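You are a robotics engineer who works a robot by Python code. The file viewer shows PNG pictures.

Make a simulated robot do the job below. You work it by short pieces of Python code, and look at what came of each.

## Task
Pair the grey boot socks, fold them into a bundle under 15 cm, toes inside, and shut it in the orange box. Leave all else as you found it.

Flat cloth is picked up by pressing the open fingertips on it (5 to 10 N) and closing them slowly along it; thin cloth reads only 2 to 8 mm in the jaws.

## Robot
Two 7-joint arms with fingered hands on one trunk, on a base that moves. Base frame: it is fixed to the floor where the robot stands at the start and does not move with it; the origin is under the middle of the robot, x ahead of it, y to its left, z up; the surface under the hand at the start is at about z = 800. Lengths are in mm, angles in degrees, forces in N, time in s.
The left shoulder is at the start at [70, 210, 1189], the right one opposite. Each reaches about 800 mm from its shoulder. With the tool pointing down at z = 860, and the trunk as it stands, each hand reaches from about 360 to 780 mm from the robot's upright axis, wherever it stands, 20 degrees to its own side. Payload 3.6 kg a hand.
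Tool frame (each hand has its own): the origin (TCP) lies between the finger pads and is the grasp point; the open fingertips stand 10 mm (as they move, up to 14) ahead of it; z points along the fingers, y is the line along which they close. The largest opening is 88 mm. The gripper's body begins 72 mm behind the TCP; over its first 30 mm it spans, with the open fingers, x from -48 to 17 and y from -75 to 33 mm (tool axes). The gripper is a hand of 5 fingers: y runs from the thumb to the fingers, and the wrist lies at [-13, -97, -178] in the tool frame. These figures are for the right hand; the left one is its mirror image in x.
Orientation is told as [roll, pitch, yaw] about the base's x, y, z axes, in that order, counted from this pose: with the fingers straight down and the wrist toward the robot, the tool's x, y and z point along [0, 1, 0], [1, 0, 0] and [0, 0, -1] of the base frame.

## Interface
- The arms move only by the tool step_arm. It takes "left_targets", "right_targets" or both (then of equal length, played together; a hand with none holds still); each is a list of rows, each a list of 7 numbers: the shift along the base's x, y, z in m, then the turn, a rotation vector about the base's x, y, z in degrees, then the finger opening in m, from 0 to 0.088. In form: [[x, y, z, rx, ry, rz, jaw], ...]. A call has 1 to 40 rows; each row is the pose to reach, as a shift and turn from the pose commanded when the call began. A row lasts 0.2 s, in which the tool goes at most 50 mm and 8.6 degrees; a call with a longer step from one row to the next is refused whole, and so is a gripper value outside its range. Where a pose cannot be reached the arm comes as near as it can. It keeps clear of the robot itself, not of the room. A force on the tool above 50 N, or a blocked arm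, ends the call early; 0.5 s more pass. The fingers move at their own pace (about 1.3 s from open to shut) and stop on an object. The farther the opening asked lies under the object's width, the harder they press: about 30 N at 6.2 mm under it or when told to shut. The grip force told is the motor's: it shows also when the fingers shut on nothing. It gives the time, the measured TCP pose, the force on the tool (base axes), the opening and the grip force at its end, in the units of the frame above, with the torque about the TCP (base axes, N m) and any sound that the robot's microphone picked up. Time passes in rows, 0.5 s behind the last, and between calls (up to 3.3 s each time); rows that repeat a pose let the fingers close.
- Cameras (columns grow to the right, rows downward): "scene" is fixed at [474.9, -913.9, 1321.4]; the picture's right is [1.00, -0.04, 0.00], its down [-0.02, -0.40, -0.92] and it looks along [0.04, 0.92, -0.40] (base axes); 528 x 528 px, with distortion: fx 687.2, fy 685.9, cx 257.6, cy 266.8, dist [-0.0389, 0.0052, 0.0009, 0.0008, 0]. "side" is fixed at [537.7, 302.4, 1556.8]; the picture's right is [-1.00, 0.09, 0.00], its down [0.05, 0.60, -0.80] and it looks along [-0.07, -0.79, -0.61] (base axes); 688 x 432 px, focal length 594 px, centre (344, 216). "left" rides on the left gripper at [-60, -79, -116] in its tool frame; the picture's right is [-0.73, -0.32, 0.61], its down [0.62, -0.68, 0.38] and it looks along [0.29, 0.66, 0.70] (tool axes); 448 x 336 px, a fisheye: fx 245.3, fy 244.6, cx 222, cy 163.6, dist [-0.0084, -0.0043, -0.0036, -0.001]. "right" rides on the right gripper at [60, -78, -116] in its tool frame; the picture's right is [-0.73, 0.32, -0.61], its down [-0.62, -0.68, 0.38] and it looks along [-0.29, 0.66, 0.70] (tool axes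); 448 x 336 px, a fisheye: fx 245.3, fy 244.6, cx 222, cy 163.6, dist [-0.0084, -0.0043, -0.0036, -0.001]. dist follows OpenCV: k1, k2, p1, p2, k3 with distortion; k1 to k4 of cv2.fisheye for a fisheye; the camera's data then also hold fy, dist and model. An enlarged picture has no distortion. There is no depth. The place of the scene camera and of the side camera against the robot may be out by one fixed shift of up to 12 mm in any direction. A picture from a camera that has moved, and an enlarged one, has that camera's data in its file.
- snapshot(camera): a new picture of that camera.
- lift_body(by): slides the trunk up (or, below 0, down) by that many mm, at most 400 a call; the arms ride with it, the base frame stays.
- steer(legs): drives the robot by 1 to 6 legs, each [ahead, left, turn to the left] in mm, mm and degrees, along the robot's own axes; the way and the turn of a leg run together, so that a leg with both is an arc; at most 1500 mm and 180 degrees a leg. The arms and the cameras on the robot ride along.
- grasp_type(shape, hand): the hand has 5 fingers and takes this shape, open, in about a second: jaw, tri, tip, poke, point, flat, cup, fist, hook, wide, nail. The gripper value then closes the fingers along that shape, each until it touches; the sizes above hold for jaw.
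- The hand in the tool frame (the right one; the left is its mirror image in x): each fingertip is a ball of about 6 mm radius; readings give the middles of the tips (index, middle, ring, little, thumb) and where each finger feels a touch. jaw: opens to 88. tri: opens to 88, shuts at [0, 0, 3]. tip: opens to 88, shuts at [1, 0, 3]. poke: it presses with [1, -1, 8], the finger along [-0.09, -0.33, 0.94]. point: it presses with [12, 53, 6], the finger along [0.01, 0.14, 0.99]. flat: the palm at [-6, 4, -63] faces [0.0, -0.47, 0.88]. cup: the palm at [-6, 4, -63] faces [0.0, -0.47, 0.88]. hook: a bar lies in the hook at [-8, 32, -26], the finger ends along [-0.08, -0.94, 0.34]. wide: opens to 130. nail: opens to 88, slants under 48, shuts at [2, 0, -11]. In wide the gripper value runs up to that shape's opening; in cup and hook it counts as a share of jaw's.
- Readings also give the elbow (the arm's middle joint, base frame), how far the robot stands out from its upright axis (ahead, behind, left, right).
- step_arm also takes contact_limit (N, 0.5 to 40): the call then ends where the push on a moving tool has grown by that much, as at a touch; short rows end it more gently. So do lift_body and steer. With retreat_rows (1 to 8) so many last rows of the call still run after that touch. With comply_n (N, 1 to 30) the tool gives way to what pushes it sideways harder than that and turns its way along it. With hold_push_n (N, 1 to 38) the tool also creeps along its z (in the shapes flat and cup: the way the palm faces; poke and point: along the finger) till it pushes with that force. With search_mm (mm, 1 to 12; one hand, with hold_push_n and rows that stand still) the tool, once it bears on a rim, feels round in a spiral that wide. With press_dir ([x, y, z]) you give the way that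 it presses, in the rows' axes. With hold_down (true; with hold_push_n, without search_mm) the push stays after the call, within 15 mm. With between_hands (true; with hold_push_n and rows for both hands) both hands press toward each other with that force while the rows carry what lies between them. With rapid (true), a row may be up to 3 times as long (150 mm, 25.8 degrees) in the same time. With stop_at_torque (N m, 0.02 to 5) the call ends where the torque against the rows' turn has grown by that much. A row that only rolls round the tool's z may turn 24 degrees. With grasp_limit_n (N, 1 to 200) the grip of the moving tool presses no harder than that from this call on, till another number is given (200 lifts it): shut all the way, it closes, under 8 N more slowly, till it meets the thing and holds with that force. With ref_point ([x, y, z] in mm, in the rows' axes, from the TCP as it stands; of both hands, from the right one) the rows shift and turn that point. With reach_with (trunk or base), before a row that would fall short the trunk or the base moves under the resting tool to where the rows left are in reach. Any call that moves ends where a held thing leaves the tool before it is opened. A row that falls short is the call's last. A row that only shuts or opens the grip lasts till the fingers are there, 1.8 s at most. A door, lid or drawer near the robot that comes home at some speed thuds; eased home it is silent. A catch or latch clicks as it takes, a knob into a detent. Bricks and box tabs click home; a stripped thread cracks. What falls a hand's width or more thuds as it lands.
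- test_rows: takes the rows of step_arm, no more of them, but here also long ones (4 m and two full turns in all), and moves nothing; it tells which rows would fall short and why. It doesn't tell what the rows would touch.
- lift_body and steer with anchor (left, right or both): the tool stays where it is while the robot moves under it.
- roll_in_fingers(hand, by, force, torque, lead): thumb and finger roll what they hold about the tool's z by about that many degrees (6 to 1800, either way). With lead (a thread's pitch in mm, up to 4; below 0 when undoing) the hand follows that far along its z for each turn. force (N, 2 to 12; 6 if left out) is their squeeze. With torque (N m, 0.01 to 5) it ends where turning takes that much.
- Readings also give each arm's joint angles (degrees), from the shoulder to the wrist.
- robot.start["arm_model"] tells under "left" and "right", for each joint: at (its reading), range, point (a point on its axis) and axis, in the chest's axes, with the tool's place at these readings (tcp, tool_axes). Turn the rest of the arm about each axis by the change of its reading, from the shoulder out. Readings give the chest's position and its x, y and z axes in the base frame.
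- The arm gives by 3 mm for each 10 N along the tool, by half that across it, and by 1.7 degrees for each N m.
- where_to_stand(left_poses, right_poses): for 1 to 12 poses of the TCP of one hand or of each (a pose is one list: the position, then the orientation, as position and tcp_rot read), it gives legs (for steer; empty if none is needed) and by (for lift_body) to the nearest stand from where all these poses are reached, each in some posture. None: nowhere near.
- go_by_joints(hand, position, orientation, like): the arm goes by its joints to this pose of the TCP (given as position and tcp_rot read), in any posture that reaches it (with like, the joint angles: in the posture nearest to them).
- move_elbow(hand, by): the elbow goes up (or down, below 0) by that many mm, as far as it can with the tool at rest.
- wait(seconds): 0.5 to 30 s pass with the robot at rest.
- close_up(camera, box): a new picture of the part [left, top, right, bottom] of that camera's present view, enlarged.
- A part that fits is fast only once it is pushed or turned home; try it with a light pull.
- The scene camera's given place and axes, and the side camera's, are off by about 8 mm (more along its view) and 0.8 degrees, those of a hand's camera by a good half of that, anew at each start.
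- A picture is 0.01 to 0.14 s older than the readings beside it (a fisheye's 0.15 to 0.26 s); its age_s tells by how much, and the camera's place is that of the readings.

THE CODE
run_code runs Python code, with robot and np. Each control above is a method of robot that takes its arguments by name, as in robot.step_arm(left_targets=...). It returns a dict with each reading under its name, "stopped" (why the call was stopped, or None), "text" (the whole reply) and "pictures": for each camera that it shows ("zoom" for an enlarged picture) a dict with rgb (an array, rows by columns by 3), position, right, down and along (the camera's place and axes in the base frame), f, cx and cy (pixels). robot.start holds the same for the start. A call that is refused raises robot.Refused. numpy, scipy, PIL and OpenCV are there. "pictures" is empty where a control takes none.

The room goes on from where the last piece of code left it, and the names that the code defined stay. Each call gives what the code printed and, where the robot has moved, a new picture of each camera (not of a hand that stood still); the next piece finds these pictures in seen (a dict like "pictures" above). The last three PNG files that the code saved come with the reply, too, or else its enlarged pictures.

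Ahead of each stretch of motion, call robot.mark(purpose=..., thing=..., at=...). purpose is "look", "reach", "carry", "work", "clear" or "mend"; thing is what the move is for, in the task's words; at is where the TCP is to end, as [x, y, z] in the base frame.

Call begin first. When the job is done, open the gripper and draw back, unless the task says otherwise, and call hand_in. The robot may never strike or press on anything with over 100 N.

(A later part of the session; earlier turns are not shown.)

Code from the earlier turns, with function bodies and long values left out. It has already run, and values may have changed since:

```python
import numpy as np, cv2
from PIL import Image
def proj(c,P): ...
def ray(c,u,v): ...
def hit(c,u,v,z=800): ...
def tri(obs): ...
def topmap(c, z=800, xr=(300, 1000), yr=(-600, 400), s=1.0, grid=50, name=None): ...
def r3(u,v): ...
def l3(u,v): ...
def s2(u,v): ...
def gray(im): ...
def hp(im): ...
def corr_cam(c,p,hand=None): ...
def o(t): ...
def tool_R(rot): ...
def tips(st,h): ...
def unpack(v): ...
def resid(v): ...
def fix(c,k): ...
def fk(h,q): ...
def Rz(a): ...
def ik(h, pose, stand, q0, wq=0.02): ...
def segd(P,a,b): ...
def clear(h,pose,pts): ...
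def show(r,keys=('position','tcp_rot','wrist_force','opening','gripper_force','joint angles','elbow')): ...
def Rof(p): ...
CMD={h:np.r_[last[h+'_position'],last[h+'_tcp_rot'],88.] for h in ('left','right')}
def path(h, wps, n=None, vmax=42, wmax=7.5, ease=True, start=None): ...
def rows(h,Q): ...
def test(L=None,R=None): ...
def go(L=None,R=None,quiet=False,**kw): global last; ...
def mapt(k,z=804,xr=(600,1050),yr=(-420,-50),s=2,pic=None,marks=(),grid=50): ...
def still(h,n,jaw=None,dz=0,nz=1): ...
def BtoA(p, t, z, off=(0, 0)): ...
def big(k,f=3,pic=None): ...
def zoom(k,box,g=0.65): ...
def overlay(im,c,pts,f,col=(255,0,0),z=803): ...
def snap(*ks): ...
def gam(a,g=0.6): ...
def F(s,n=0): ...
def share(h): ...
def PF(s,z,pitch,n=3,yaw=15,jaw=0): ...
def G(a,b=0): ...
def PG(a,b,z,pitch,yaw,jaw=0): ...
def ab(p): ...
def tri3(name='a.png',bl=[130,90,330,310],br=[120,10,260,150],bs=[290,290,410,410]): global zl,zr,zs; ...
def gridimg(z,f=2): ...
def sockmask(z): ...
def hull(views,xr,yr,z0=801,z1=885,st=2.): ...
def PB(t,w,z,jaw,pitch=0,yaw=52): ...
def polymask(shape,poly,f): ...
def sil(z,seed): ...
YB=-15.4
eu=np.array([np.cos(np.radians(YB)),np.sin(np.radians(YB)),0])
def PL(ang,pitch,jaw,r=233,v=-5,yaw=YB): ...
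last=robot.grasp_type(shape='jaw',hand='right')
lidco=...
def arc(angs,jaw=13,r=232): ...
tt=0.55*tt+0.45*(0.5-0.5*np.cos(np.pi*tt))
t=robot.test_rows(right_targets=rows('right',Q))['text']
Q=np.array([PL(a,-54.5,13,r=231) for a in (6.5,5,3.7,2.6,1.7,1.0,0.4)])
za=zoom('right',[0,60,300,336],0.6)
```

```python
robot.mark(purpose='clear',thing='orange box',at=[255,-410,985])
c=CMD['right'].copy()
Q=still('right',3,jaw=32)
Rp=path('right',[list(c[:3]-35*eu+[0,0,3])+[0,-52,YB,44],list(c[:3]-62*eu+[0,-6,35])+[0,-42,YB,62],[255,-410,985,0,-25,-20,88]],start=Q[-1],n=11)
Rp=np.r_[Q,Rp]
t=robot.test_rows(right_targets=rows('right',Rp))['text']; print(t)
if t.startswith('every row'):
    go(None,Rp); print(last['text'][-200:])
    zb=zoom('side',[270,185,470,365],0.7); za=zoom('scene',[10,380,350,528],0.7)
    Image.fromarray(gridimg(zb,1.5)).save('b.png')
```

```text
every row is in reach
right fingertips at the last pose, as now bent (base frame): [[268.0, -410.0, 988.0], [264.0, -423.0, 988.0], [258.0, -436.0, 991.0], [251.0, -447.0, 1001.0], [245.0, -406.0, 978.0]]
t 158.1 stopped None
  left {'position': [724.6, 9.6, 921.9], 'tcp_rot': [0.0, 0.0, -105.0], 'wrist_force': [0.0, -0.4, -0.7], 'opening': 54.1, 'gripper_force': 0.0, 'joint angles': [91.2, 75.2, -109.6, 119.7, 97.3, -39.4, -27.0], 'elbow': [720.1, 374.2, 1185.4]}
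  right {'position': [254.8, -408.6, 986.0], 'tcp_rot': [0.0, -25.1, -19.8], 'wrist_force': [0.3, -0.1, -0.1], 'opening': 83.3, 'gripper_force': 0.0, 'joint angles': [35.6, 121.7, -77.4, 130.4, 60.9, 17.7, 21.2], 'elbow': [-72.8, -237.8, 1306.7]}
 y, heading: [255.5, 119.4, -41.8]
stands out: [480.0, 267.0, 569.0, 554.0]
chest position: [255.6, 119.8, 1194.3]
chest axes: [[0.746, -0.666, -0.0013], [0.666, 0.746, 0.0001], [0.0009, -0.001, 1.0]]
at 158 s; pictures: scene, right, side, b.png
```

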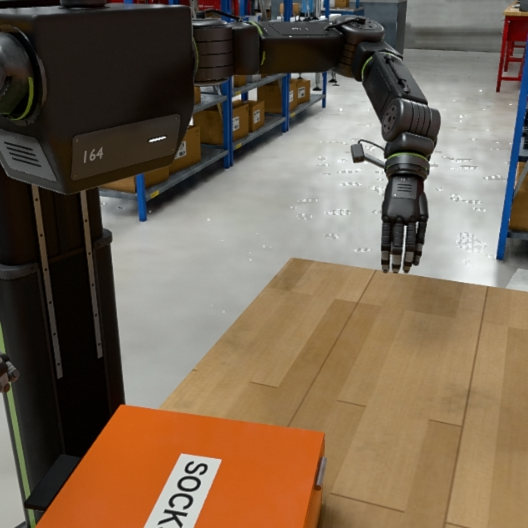

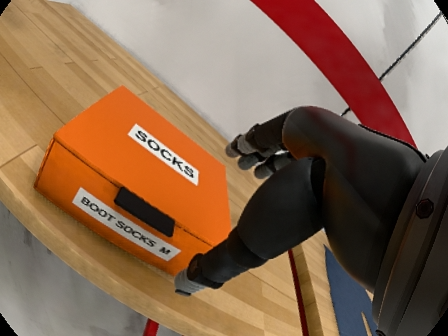

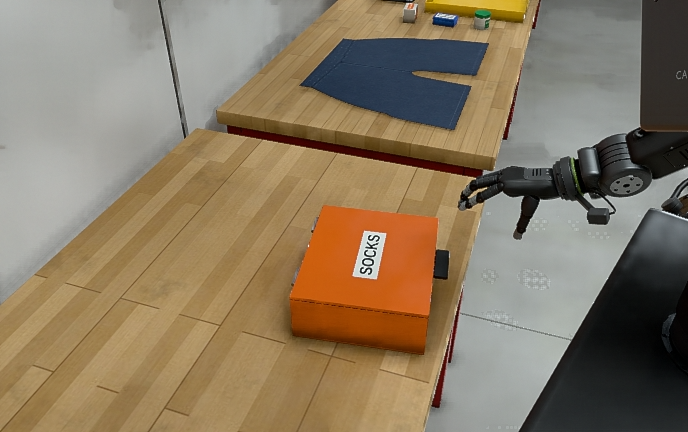

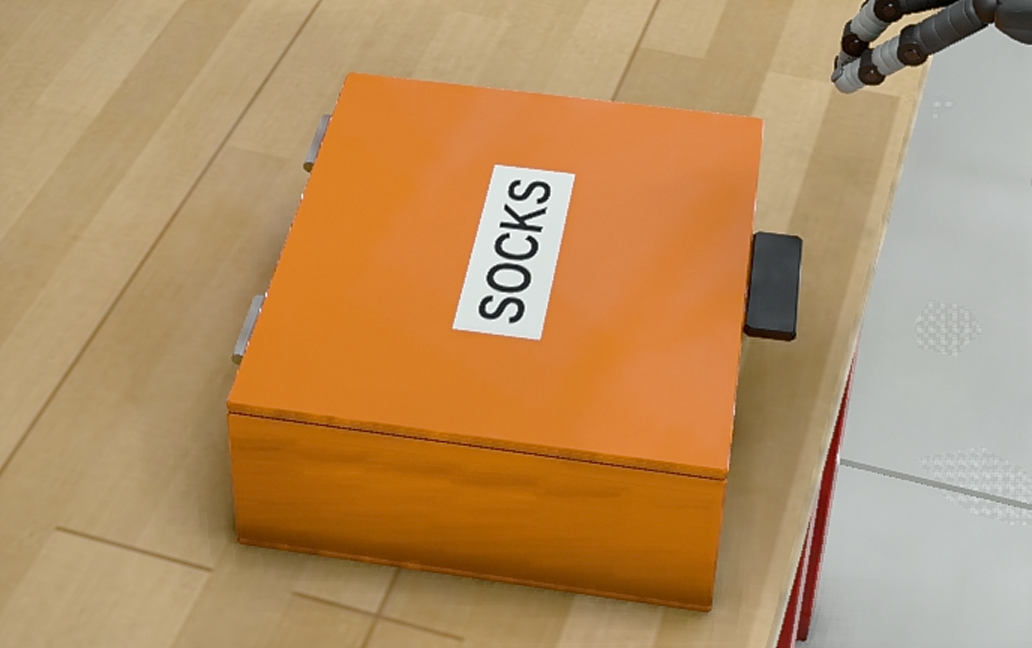

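Request:
hand_in()

```text
Handed in.
```

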